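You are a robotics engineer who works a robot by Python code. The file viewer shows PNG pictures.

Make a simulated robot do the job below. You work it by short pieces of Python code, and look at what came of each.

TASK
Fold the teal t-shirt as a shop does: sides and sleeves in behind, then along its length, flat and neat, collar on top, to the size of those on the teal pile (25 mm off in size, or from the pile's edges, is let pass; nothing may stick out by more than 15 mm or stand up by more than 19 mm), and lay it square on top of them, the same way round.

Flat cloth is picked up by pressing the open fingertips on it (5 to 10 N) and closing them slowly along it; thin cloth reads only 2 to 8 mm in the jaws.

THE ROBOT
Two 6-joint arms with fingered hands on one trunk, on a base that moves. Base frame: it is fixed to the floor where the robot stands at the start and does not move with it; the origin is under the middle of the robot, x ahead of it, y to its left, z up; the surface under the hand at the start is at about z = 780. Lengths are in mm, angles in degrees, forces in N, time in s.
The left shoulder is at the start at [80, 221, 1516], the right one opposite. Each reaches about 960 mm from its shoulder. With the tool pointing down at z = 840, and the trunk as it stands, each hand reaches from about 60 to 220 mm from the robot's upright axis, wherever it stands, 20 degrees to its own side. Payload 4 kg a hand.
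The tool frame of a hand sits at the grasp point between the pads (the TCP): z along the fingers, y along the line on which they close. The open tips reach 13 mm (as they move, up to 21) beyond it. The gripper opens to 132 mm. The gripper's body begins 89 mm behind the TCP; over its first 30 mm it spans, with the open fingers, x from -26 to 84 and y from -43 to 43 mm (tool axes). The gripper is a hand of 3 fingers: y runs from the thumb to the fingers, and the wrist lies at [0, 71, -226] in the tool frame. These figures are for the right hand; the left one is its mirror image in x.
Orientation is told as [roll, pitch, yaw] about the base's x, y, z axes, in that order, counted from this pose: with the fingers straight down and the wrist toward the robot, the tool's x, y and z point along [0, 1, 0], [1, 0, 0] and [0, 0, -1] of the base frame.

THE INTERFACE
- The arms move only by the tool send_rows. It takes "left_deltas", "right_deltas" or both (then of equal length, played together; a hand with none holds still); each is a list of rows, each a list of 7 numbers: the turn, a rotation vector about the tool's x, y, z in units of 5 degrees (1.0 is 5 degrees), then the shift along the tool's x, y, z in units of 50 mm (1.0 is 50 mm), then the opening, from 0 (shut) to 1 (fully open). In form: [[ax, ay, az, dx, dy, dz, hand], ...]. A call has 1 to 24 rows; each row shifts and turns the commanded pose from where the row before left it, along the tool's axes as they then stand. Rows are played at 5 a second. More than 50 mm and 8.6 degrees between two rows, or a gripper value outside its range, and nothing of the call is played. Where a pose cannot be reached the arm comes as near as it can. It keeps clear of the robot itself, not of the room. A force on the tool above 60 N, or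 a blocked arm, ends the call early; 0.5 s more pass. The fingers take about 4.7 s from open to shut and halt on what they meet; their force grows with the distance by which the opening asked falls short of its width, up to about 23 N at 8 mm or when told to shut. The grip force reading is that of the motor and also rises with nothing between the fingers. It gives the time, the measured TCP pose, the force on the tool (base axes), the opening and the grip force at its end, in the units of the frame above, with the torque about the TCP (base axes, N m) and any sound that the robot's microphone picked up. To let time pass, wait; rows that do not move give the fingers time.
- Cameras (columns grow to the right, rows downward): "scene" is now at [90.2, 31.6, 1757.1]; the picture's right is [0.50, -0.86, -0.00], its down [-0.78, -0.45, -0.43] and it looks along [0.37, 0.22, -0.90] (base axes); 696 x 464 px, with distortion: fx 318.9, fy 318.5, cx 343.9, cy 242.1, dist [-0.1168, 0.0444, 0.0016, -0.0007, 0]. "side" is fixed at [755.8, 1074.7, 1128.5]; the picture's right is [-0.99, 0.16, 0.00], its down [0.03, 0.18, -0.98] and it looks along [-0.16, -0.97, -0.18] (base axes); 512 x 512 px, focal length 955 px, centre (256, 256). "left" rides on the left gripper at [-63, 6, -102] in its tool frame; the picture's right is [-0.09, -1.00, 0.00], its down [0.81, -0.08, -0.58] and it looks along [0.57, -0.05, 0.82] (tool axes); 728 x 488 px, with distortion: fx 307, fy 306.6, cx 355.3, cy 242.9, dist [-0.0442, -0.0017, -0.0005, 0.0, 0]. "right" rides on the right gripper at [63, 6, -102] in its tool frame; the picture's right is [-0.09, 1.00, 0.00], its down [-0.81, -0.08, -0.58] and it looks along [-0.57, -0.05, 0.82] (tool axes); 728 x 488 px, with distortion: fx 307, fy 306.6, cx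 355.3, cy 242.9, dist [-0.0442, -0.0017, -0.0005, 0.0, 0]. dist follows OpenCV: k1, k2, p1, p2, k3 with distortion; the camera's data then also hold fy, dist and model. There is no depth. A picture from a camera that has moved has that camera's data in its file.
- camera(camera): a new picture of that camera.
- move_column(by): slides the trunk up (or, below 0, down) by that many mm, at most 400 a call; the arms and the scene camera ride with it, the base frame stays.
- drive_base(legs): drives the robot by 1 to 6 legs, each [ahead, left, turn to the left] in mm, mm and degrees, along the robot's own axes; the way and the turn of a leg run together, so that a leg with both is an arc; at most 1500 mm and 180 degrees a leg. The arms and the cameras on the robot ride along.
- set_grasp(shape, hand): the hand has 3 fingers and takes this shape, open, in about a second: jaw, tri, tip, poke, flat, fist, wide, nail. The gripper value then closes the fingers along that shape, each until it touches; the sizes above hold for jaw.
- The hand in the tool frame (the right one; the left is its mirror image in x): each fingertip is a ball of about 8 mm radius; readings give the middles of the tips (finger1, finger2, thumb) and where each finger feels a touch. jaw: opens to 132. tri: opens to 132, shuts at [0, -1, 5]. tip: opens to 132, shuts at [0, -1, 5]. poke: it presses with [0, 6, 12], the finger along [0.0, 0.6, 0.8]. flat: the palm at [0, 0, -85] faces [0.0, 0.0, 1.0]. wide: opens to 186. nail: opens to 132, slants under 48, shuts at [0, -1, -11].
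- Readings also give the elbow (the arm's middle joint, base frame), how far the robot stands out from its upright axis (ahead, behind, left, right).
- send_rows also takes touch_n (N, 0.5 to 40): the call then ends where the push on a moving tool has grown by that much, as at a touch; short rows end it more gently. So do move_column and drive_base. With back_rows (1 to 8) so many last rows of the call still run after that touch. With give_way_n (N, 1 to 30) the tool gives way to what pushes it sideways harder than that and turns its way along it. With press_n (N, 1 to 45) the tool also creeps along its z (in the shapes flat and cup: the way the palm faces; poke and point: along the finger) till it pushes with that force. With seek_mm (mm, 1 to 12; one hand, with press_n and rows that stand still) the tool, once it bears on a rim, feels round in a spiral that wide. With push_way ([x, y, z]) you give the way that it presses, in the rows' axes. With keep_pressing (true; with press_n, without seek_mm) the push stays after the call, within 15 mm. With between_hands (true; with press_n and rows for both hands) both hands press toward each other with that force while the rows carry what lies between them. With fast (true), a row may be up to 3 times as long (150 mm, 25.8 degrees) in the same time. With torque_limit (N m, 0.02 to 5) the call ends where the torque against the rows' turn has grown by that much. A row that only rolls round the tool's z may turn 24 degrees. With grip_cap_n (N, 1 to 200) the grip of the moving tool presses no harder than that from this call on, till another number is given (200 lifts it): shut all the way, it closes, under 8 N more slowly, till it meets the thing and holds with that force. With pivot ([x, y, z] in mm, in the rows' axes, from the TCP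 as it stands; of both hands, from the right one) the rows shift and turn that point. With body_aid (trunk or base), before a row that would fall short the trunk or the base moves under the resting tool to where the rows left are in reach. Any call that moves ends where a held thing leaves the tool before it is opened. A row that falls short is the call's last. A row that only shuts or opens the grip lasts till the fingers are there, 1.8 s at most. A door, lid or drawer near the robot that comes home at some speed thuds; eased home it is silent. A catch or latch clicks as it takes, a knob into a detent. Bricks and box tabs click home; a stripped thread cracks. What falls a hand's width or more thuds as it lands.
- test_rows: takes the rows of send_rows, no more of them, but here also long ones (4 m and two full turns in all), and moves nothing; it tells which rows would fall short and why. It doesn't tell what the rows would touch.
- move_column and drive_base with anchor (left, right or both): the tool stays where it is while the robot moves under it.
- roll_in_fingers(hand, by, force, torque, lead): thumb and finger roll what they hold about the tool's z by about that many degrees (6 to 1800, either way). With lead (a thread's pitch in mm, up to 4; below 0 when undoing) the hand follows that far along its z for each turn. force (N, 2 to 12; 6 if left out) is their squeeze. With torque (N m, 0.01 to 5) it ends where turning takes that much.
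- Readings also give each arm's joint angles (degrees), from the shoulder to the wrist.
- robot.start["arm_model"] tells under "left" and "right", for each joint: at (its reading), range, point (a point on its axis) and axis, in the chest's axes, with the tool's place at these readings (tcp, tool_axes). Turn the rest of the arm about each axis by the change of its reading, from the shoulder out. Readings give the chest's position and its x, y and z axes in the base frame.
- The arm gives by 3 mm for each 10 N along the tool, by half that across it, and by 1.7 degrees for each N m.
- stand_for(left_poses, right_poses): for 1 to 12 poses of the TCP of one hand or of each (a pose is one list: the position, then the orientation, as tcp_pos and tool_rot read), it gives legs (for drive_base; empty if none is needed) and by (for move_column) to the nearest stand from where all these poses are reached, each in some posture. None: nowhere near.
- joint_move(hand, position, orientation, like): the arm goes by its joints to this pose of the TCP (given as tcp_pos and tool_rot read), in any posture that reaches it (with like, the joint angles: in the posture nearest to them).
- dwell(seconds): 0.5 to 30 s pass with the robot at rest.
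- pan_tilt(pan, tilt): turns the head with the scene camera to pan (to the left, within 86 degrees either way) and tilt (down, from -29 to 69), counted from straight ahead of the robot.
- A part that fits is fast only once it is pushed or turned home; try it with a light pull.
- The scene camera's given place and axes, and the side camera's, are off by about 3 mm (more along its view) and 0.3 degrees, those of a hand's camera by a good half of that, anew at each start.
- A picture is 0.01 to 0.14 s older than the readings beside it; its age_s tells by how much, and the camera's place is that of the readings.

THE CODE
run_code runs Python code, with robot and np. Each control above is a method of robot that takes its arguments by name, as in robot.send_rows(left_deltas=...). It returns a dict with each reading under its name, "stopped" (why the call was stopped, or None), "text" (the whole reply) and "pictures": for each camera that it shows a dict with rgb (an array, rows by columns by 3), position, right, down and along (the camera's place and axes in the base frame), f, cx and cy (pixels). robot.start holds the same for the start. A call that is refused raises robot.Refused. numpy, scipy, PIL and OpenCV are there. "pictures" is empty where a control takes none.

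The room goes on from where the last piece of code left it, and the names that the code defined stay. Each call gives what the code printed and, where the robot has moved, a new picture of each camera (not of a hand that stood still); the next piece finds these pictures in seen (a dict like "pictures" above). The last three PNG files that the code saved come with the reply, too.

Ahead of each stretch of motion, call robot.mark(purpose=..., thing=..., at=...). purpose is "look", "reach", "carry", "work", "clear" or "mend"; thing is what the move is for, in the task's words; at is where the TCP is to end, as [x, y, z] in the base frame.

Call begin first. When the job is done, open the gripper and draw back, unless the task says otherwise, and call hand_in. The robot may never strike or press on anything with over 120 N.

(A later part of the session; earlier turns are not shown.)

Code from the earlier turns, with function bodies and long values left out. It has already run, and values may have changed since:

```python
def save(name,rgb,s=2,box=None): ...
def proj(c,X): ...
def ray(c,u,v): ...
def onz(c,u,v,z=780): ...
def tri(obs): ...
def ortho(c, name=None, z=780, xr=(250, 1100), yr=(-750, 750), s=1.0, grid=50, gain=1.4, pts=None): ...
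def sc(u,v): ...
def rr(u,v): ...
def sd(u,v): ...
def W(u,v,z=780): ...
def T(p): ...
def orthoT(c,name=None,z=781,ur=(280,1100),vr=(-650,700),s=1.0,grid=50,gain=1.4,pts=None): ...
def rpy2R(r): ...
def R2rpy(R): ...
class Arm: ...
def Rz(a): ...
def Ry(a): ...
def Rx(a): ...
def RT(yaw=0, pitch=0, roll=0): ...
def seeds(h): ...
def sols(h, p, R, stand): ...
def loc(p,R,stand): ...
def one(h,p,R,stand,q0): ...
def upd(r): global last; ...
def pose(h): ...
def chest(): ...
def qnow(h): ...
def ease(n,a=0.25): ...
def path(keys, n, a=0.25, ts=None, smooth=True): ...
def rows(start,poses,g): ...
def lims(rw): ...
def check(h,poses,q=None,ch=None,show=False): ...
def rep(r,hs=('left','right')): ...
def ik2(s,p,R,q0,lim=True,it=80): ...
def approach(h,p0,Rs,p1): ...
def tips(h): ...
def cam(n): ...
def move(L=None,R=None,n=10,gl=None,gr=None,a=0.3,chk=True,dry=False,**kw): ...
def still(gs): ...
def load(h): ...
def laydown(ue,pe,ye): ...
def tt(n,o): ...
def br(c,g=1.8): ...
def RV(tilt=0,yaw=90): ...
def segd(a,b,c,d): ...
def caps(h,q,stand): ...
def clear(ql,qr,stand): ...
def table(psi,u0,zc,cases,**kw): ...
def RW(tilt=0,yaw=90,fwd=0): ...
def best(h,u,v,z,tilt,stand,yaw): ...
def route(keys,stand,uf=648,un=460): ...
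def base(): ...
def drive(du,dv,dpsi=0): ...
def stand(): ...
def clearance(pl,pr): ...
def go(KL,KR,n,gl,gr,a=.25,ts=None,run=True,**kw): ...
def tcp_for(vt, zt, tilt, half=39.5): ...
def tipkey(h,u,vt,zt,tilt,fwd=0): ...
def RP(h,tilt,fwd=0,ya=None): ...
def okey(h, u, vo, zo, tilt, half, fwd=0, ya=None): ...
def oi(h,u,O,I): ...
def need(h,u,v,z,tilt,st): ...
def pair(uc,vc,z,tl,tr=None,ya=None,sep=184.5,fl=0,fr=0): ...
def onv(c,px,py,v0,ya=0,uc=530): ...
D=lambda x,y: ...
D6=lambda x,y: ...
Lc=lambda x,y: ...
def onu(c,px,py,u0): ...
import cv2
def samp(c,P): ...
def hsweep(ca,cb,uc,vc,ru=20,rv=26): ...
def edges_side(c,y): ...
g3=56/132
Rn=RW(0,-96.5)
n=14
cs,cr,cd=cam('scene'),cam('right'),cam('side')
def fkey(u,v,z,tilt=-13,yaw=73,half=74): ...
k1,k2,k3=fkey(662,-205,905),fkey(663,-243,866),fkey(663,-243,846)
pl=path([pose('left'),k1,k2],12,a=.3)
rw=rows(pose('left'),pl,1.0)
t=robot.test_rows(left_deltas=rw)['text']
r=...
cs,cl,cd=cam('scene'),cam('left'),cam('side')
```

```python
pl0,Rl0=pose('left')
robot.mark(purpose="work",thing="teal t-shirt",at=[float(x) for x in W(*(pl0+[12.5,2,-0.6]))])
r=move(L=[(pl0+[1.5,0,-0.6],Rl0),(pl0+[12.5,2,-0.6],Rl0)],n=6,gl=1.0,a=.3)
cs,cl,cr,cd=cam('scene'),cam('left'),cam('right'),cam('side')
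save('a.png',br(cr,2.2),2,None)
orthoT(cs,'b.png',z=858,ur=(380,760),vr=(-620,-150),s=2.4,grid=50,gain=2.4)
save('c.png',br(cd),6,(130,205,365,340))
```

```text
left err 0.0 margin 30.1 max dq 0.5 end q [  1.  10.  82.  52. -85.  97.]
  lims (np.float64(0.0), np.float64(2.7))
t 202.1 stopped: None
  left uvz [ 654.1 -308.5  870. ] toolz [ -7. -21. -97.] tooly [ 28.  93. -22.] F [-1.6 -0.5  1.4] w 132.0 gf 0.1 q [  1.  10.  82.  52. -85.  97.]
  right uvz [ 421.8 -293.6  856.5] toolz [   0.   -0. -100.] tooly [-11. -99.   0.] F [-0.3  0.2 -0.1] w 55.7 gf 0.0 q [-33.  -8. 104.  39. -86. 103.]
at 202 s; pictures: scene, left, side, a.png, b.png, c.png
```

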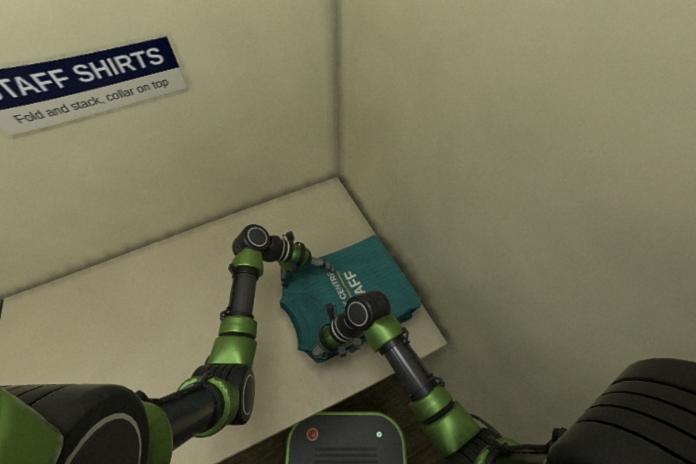

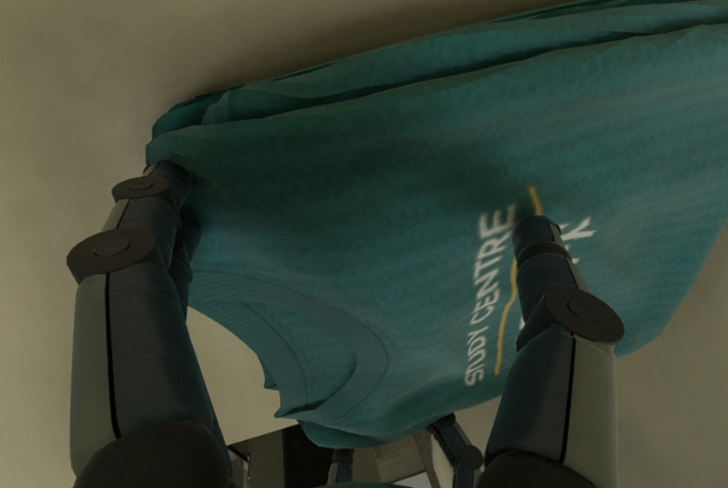

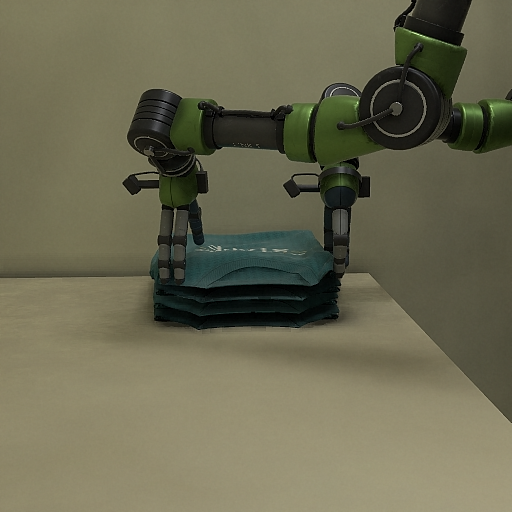

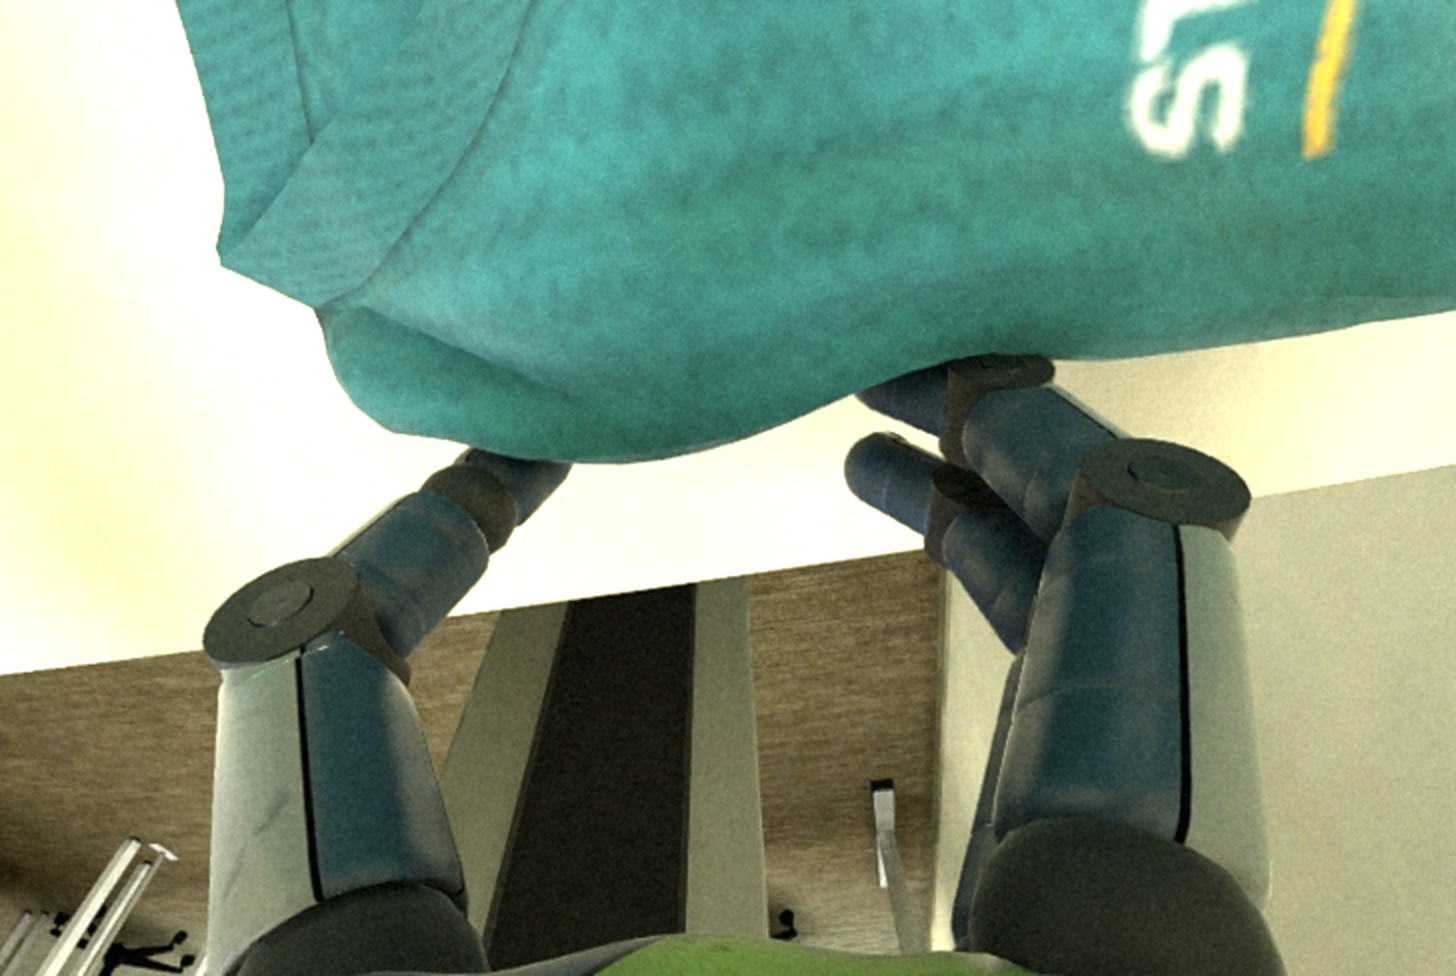

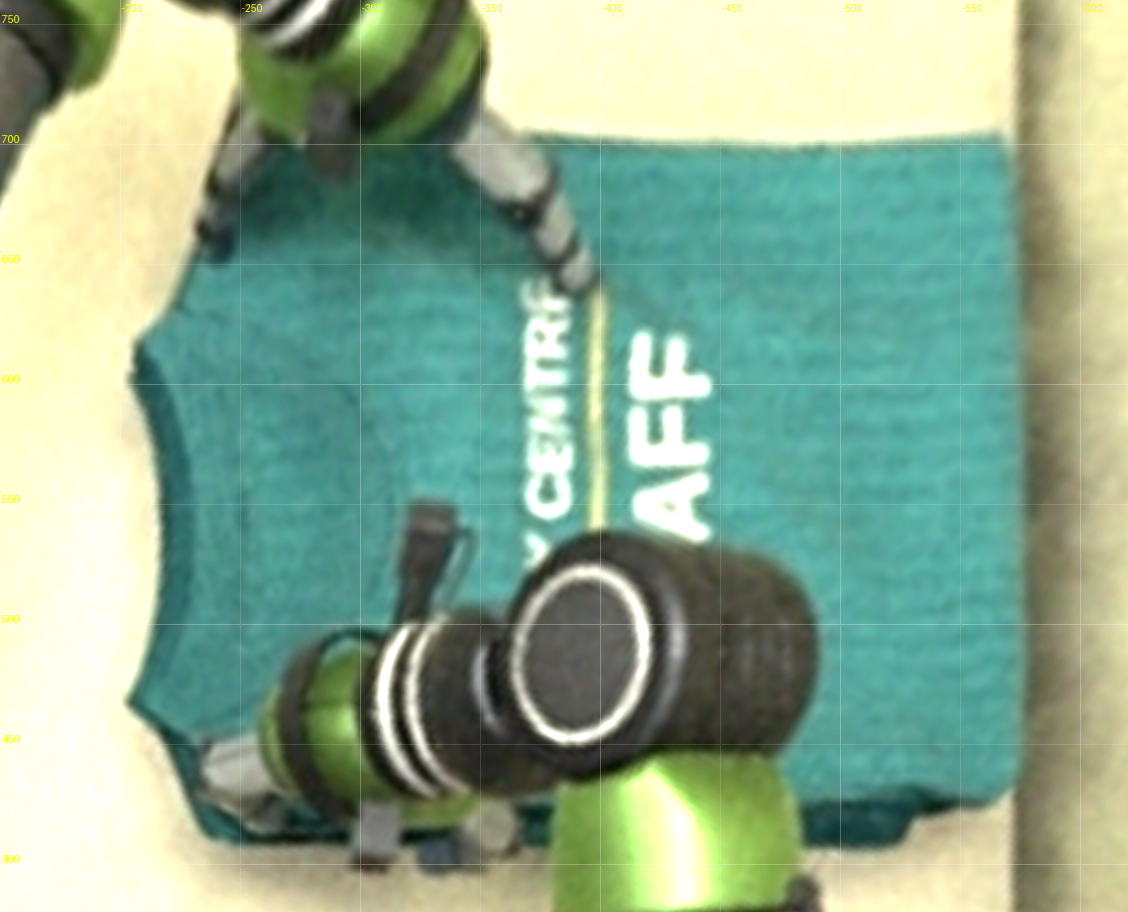

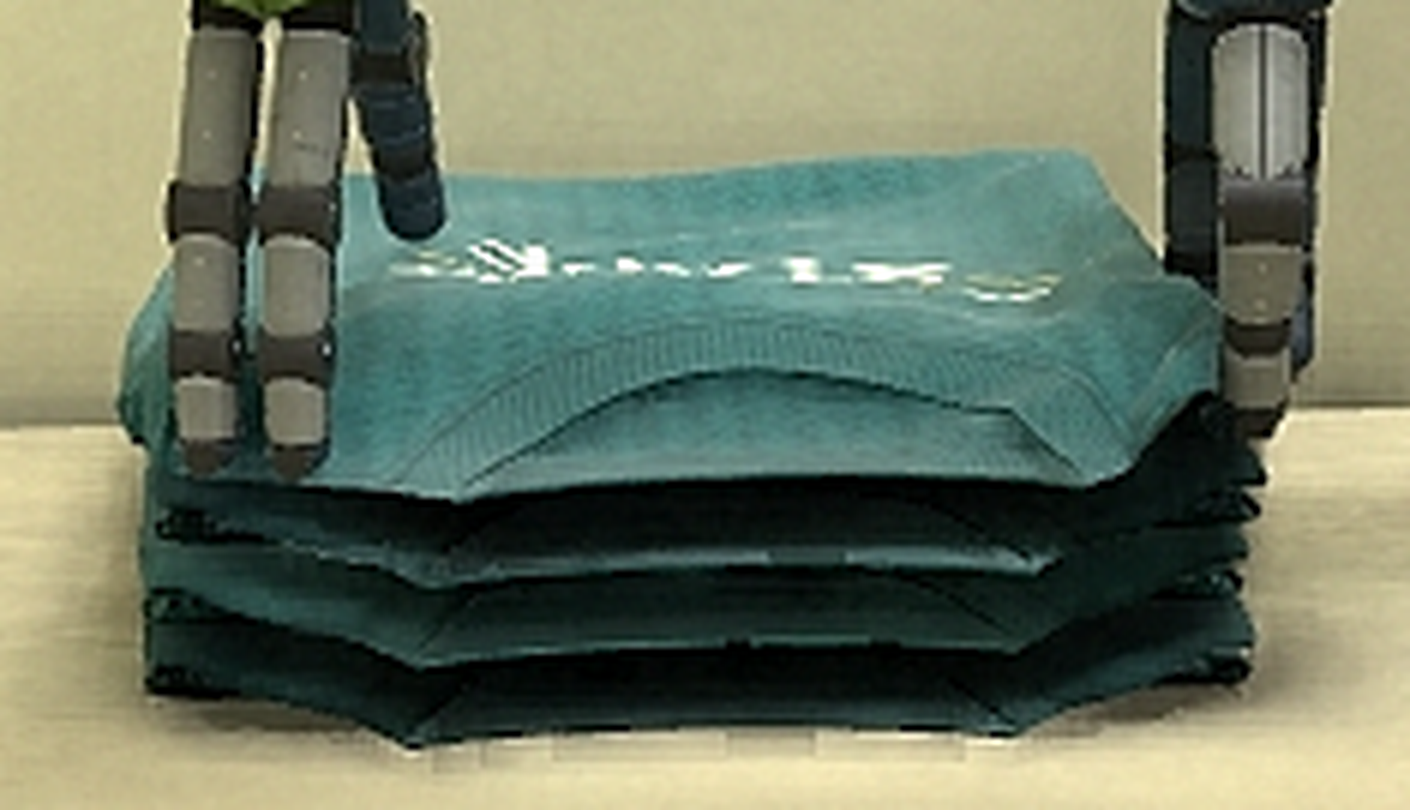

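```python
robot.mark(purpose="clear",thing="teal t-shirt",at=[float(x) for x in W(385,-293,885)])
pl0,Rl0=pose('left')
r=go([(pl0+[0,0,0],Rl0),(pl0+[0,0,8],Rl0),(pl0+[6,4,36],Rl0)],[((404,-293,856),Rn),((390,-293,862),Rn),((385,-293,888),Rn)],8,1.0,g3,ts=np.array([0,.35,.65,1]))
cs,cl,cr,cd=cam('scene'),cam('left'),cam('right'),cam('side'); S9=(cs,cl,cr,cd)
save('a.png',br(cr,2.2),2,None)
orthoT(cs,'b.png',z=858,ur=(380,760),vr=(-620,-150),s=2.4,grid=50,gain=2.4)
save('c.png',br(cd),6,(130,205,365,340))
```

```text
left err 0.0 margin 26.0 max dq 1.7 end q [  2.  11.  87.  52. -89. 101.]
right err 0.0 margin 25.2 max dq 2.1 end q [-34. -14. 114.  39. -90. 107.]
  arm-arm 107.0 wall 163.0
  lims (np.float64(0.0), np.float64(12.7)) (np.float64(0.1), np.float64(11.7))
t 204.3 stopped: None
  left uvz [ 660.4 -304.6  905.8] toolz [ -7. -21. -97.] tooly [ 28.  93. -22.] F [-0.8 -0.1 -0.5] w 132.0 gf 0.1 q [  2.  11.  87.  52. -89. 101.]
  right uvz [ 384.8 -293.2  887.7] toolz [   0.   -0. -100.] tooly [-11. -99.   0.] F [-0.3 -0.1 -0.4] w 55.7 gf 0.0 q [-34. -14. 114.  39. -89. 107.]
at 204 s; pictures: scene, right, left, side, a.png, b.png, c.png
```

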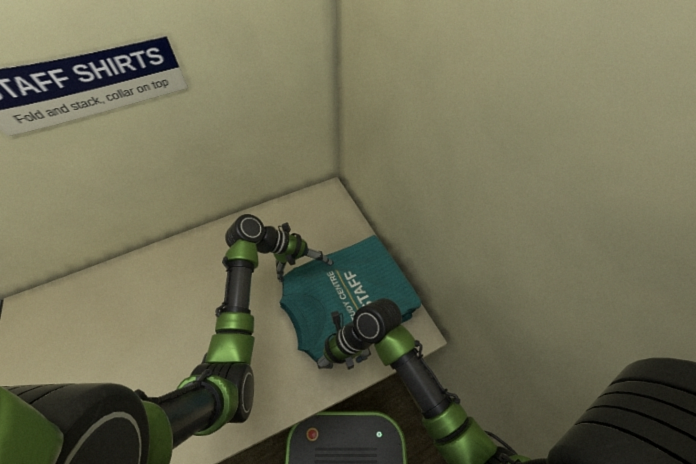

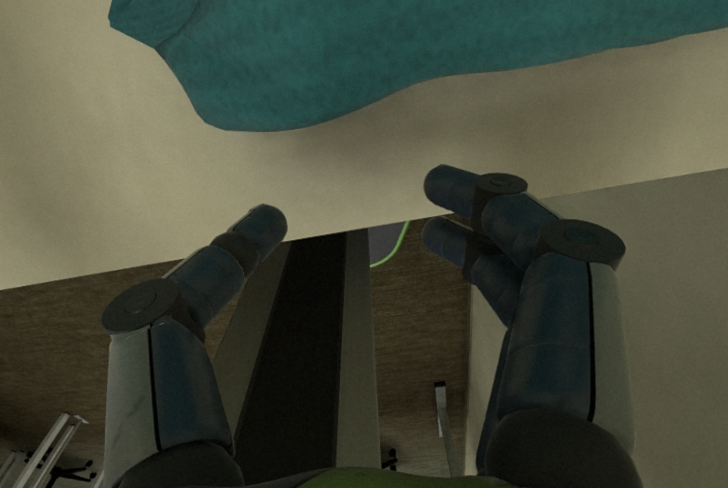

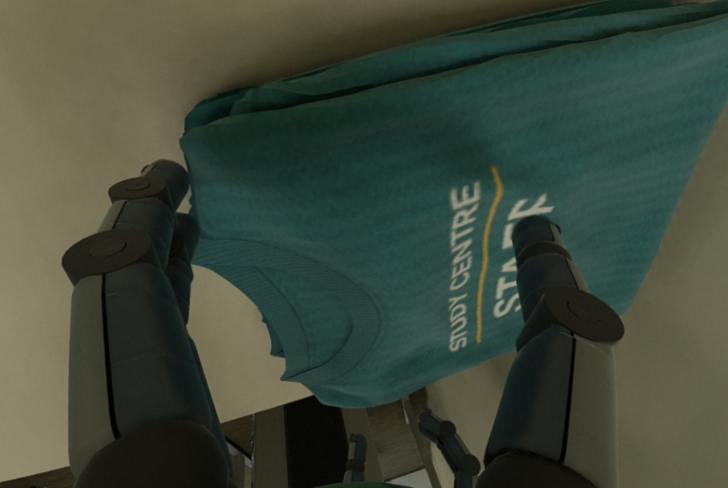

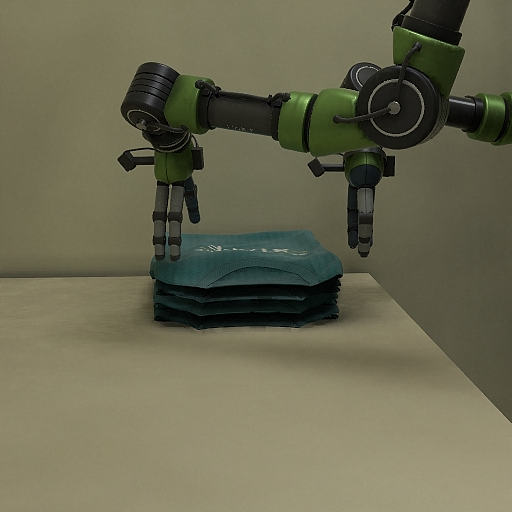

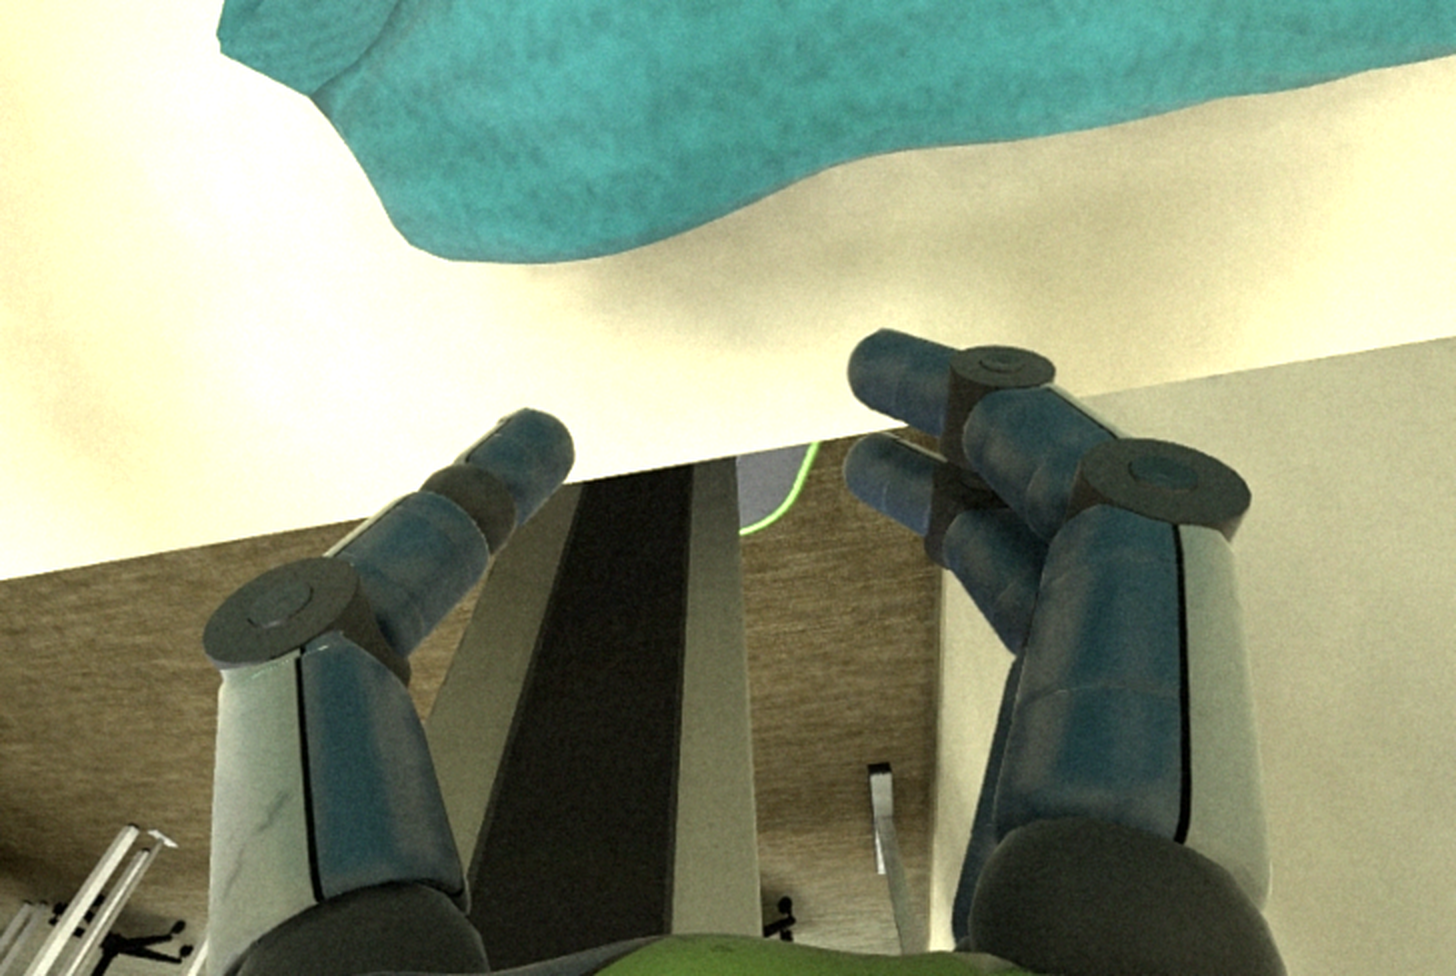

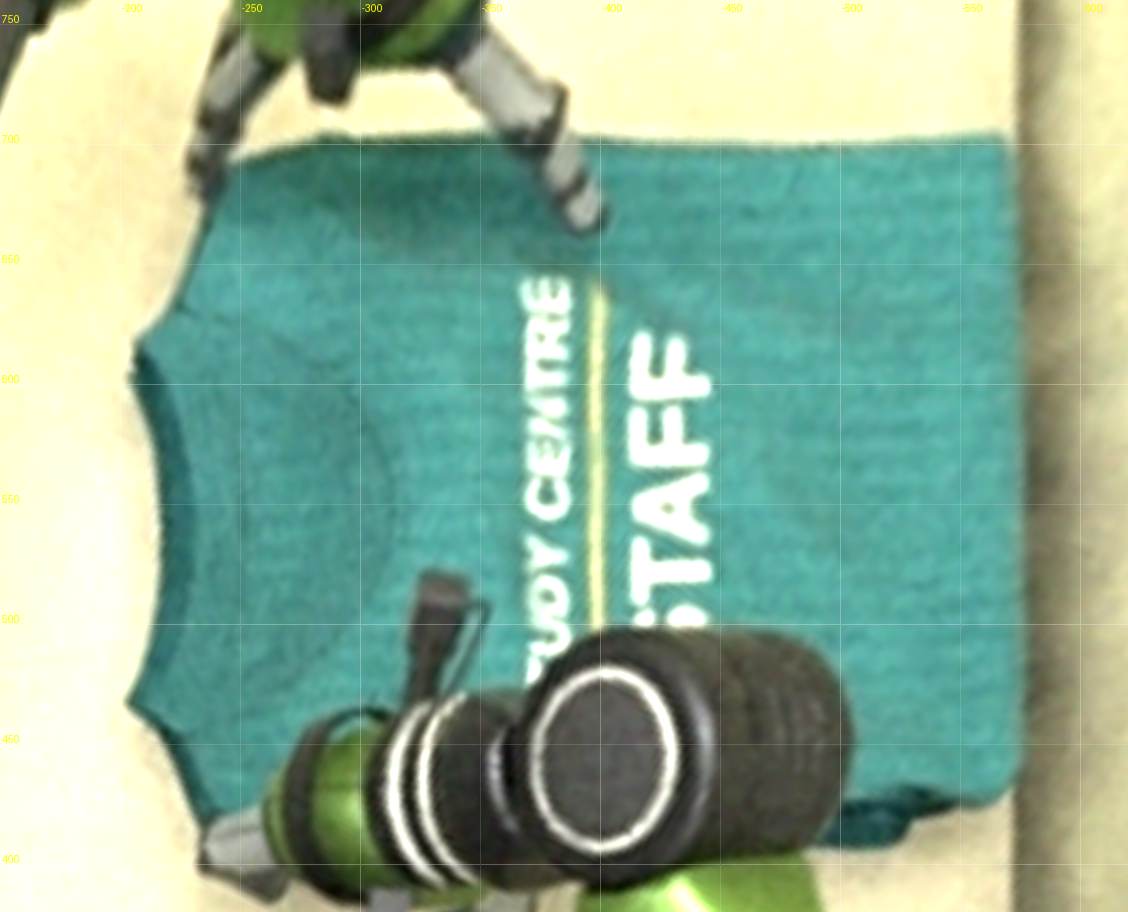

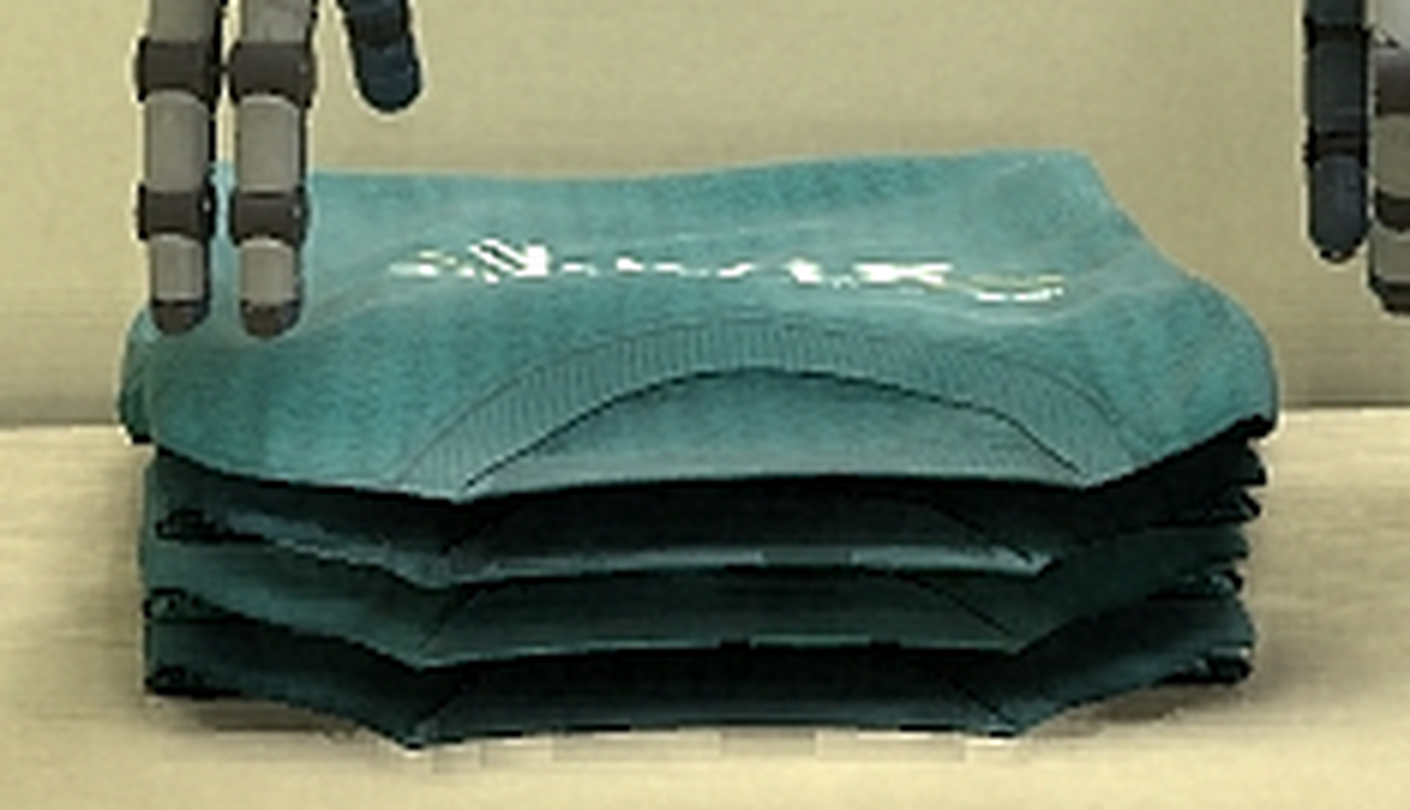

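```python
def tealmask(c):
    im=cv2.GaussianBlur(c['rgb'].astype(np.float32),(0,0),0.6); return ((im[...,1]-im[...,0])/(im[...,1]+im[...,0]+8)>0.17).astype(np.float32)
def hull(cams,vs,ur=(405,470),zr=(835,885)):
    ms=[tealmask(c) for c in cams]
    for v in vs:
        us=np.arange(ur[0],ur[1],2.); zs=np.arange(zr[0],zr[1],1.); ok=np.ones((len(us),len(zs)),bool)
        for c,m in zip(cams,ms):
            px=np.array([proj(c,W(u,v,z))[:2] for u in us for z in zs],np.float32).reshape(len(us),len(zs),2)
            ok&=cv2.remap(m,px[...,0],px[...,1],cv2.INTER_LINEAR,borderMode=cv2.BORDER_CONSTANT,borderValue=1)>0.5
        top=[int(zs[o].max()) if o.any() else 0 for o in ok]
        print(v,' '.join('%d:%d'%(u,t) for u,t in list(zip(us,top))[4:22:2]))
hull([cl,cd,cr],(-250,-265,-280,-295,-310,-330,-360))
save('a.png',br(cd,2.0),12,(280,220,360,300))
save('b.png',br(cl,2.4),6,(260,320,470,440))
```

```text
-250 413:0 417:0 421:0 425:0 429:858 433:863 437:864 441:866 445:865
-265 413:0 417:0 421:0 425:859 429:865 433:866 437:868 441:870 445:872
-280 413:0 417:0 421:0 425:862 429:866 433:870 437:872 441:874 445:873
-295 413:0 417:0 421:856 425:861 429:865 433:869 437:872 441:872 445:869
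-310 413:0 417:0 421:842 425:861 429:866 433:868 437:869 441:868 445:866
-330 413:0 417:0 421:0 425:845 429:864 433:866 437:864 441:863 445:863
-360 413:0 417:0 421:0 425:859 429:861 433:859 437:857 441:857 445:858
at 204 s; pictures: a.png, b.png
```

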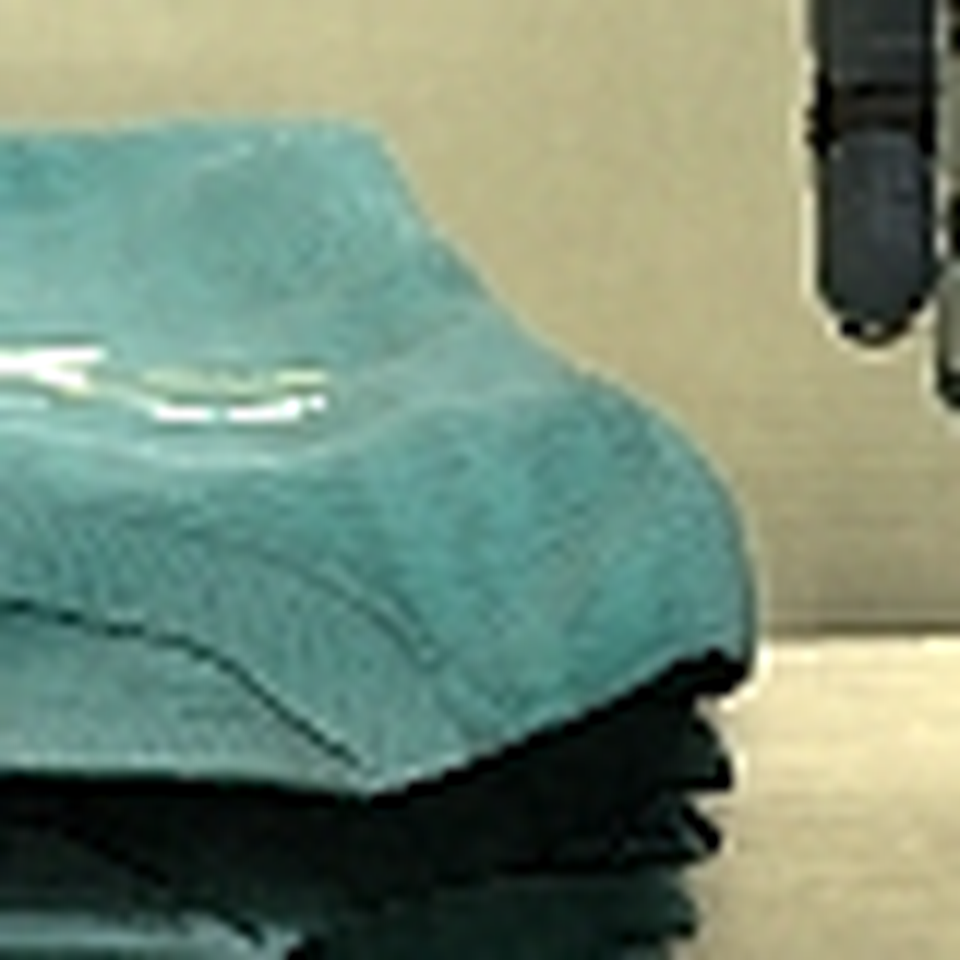

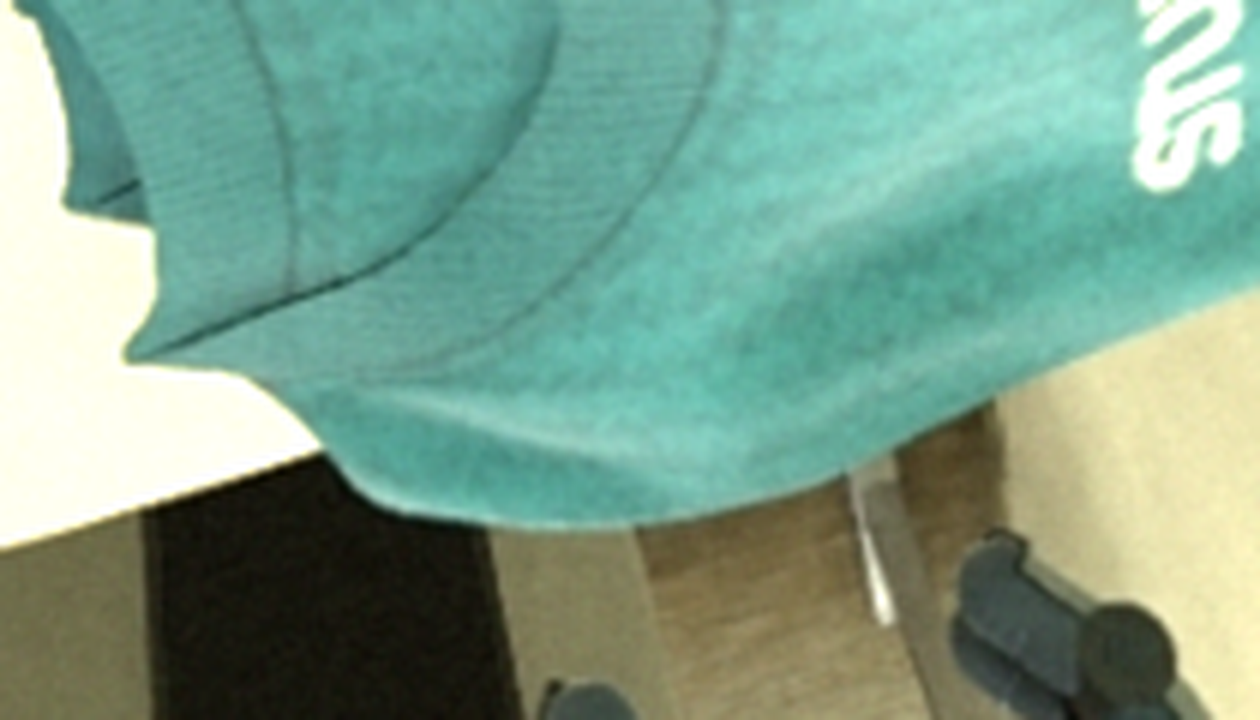

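```python
gs=60/132; Hs=38
RL=RW(0,81,-15); RR=RW(0,-90,28)
def lk(u,z,R=RL): return (np.array([u,-357.,z])-R@np.array([0,-Hs,4.7]),R)
def rk(s,R=RR):
    M=np.array([427.5,-283,853.3])-s*R[:,2]; return (M-R@np.array([0,36,4.7]),R)
KL1=[((715,-312,900),RW(-5,78,-6)),lk(735,868),lk(730,847)]
KR1=[((392,-268,900),RW(0,-93,14)),rk(48),rk(30)]
for k in(lk(702,845),): print('left balls',[k[0]+k[1]@np.array(t) for t in((12,Hs,4.7),(-12,Hs,4.7),(0,-Hs,4.7))])
for k in(rk(30),rk(0)): print('right balls',[k[0]+k[1]@np.array(t) for t in((12,36,4.7),(-12,36,4.7),(0,-36,4.7))])
n=13; gLs=np.maximum(gs,1-np.arange(1,n+1)*6.2/132)
pl=path([pose('left')]+KL1,n); print('lowest left tips while over the shirt',[ (np.round(min((p+R@np.array([x,y*(gg*66+8),4.7]))[2] for x,y in((12,1),(-12,1),(0,-1)))),np.round(min((p+R@np.array([x,y*(gg*66+8),4.7]))[0] for x,y in((12,1),(-12,1),(0,-1))))) for (p,R),gg in zip(pl,gLs)])
go(KL1,KR1,n,gLs,g3,run=False)
check('left',[lk(730,847),lk(702,845)]); check('right',[rk(30),rk(0)]);
```

```text
left balls [array([ 702. , -280.1,  845. ]), array([ 724.9, -283.8,  838.9]), array([ 702., -357.,  845.])]
right balls [array([ 424. , -283. ,  885.4]), array([ 402.8, -283. ,  874.2]), array([ 413.4, -211. ,  879.8])]
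right balls [array([ 438.1, -283. ,  858.9]), array([ 416.9, -283. ,  847.7]), array([ 427.5, -211. ,  853.3])]
lowest left tips while over the shirt [(np.float64(886.0), np.float64(645.0)), (np.float64(887.0), np.float64(657.0)), (np.float64(888.0), np.float64(672.0)), (np.float64(888.0), np.float64(687.0)), (np.float64(888.0), np.float64(699.0)), (np.float64(887.0), np.float64(708.0)), (np.float64(883.0), np.float64(717.0)), (np.float64(878.0), np.float64(725.0)), (np.float64(871.0), np.float64(731.0)), (np.float64(863.0), np.float64(734.0)), (np.float64(854.0), np.float64(734.0)), (np.float64(845.0), np.float64(732.0)), (np.float64(841.0), np.float64(730.0))]
left err 0.0 margin 26.0 max dq 6.5 end q [  1.  37.  40.  45. -80. 102.]
right err 0.0 margin 26.0 max dq 3.6 end q [-47. -23. 116.  34. -59.  92.]
  arm-arm 127.0 wall 126.0
  lims (np.float64(2.3), np.float64(13.6)) (np.float64(3.0), np.float64(10.7))
  in reach
left err 0.0 margin 32.5 max dq 47.3 end q [ -0.  30.  51.  45. -82. 106.]
right err 0.0 margin 30.6 max dq 30.5 end q [-46. -20. 110.  36. -56.  88.]
at 204 s; pictures: scene, side
```

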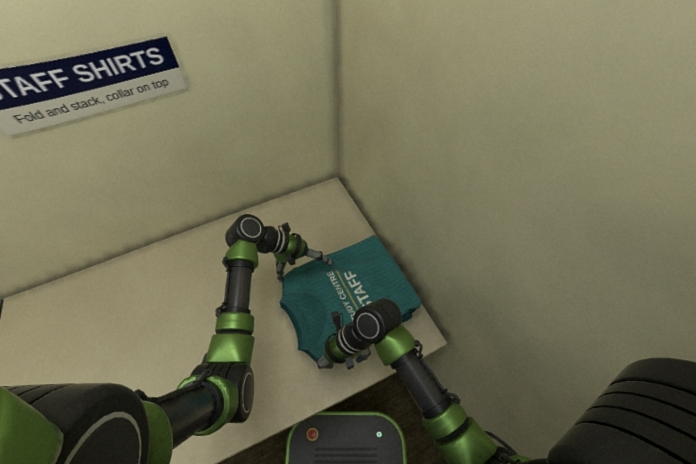

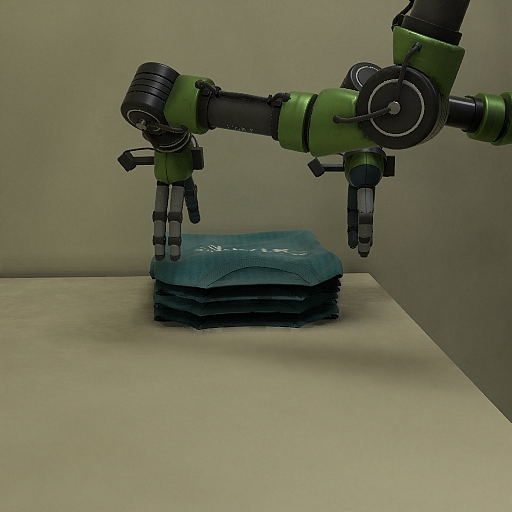

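```python
robot.mark(purpose="reach",thing="teal t-shirt",at=[float(x) for x in W(*lk(730,847)[0])])
r=go(KL1,KR1,n,gLs,g3)
if r and r['stopped'] is None:
    robot.mark(purpose="work",thing="teal t-shirt",at=[float(x) for x in W(*lk(701,845.5)[0])])
    r=go([lk(701,845.5)],[rk(0)],8,gs,g3,a=.35); print(tips('left'),tips('right'))
cs,cl,cr,cd=cam('scene'),cam('left'),cam('right'),cam('side')
save('a.png',br(cr,2.2),1.6,None); save('b.png',br(cl,2.2),1.6,None)
save('c.png',br(cd),6,(130,205,365,340))
```

```text
left err 0.0 margin 26.0 max dq 6.5 end q [  1.  37.  40.  45. -80. 102.]
right err 0.0 margin 26.0 max dq 3.6 end q [-47. -23. 116.  34. -59.  92.]
  arm-arm 127.0 wall 126.0
  lims (np.float64(2.3), np.float64(13.6)) (np.float64(3.0), np.float64(10.7))
t 207.7 stopped: None
  left uvz [ 737.5 -320.   849.8] toolz [-26.  -0. -97.] tooly [16. 99. -4.] F [-0.3 -0.   0.1] w 59.8 gf 0.0 q [  1.  36.  40.  45. -80. 102.]
  right uvz [ 411.  -247.   884.2] toolz [ 47.  -0. -88.] tooly [  -1. -100.    0.] F [-0.7  0.6  1.6] w 55.7 gf 0.1 q [-47. -23. 116.  34. -58.  92.]
left err 0.0 margin 32.3 max dq 2.0 end q [ -0.  30.  51.  45. -83. 106.]
right err 0.0 margin 30.8 max dq 1.0 end q [-46. -20. 110.  36. -56.  88.]
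  arm-arm 145.0 wall 129.0
  lims (np.float64(0.1), np.float64(5.0)) (np.float64(0.1), np.float64(5.1))
t 209.6 stopped: None
  left uvz [ 708.4 -319.7  849.6] toolz [-26.   0. -97.] tooly [15. 99. -4.] F [2.4 0.  0.9] w 60.0 gf 0.1 q [ -0.  30.  52.  45. -83. 106.]
  right uvz [ 425.7 -247.   857. ] toolz [ 46.  -0. -89.] tooly [   0. -100.    0.] F [-0.7  0.7  2.4] w 55.7 gf 0.0 q [-46. -20. 110.  36. -56.  88.]
[array([ 725.1, -283.9,  840.6]), array([ 700. , -280.2,  845.9]), array([ 701. , -358.2,  847.4])] [array([ 438.8, -282.7,  856.6]), array([ 418.1, -282.2,  846.4]), array([ 427.7, -209.4,  853.5])]
at 210 s; pictures: scene, right, left, side, a.png, b.png, c.png
```

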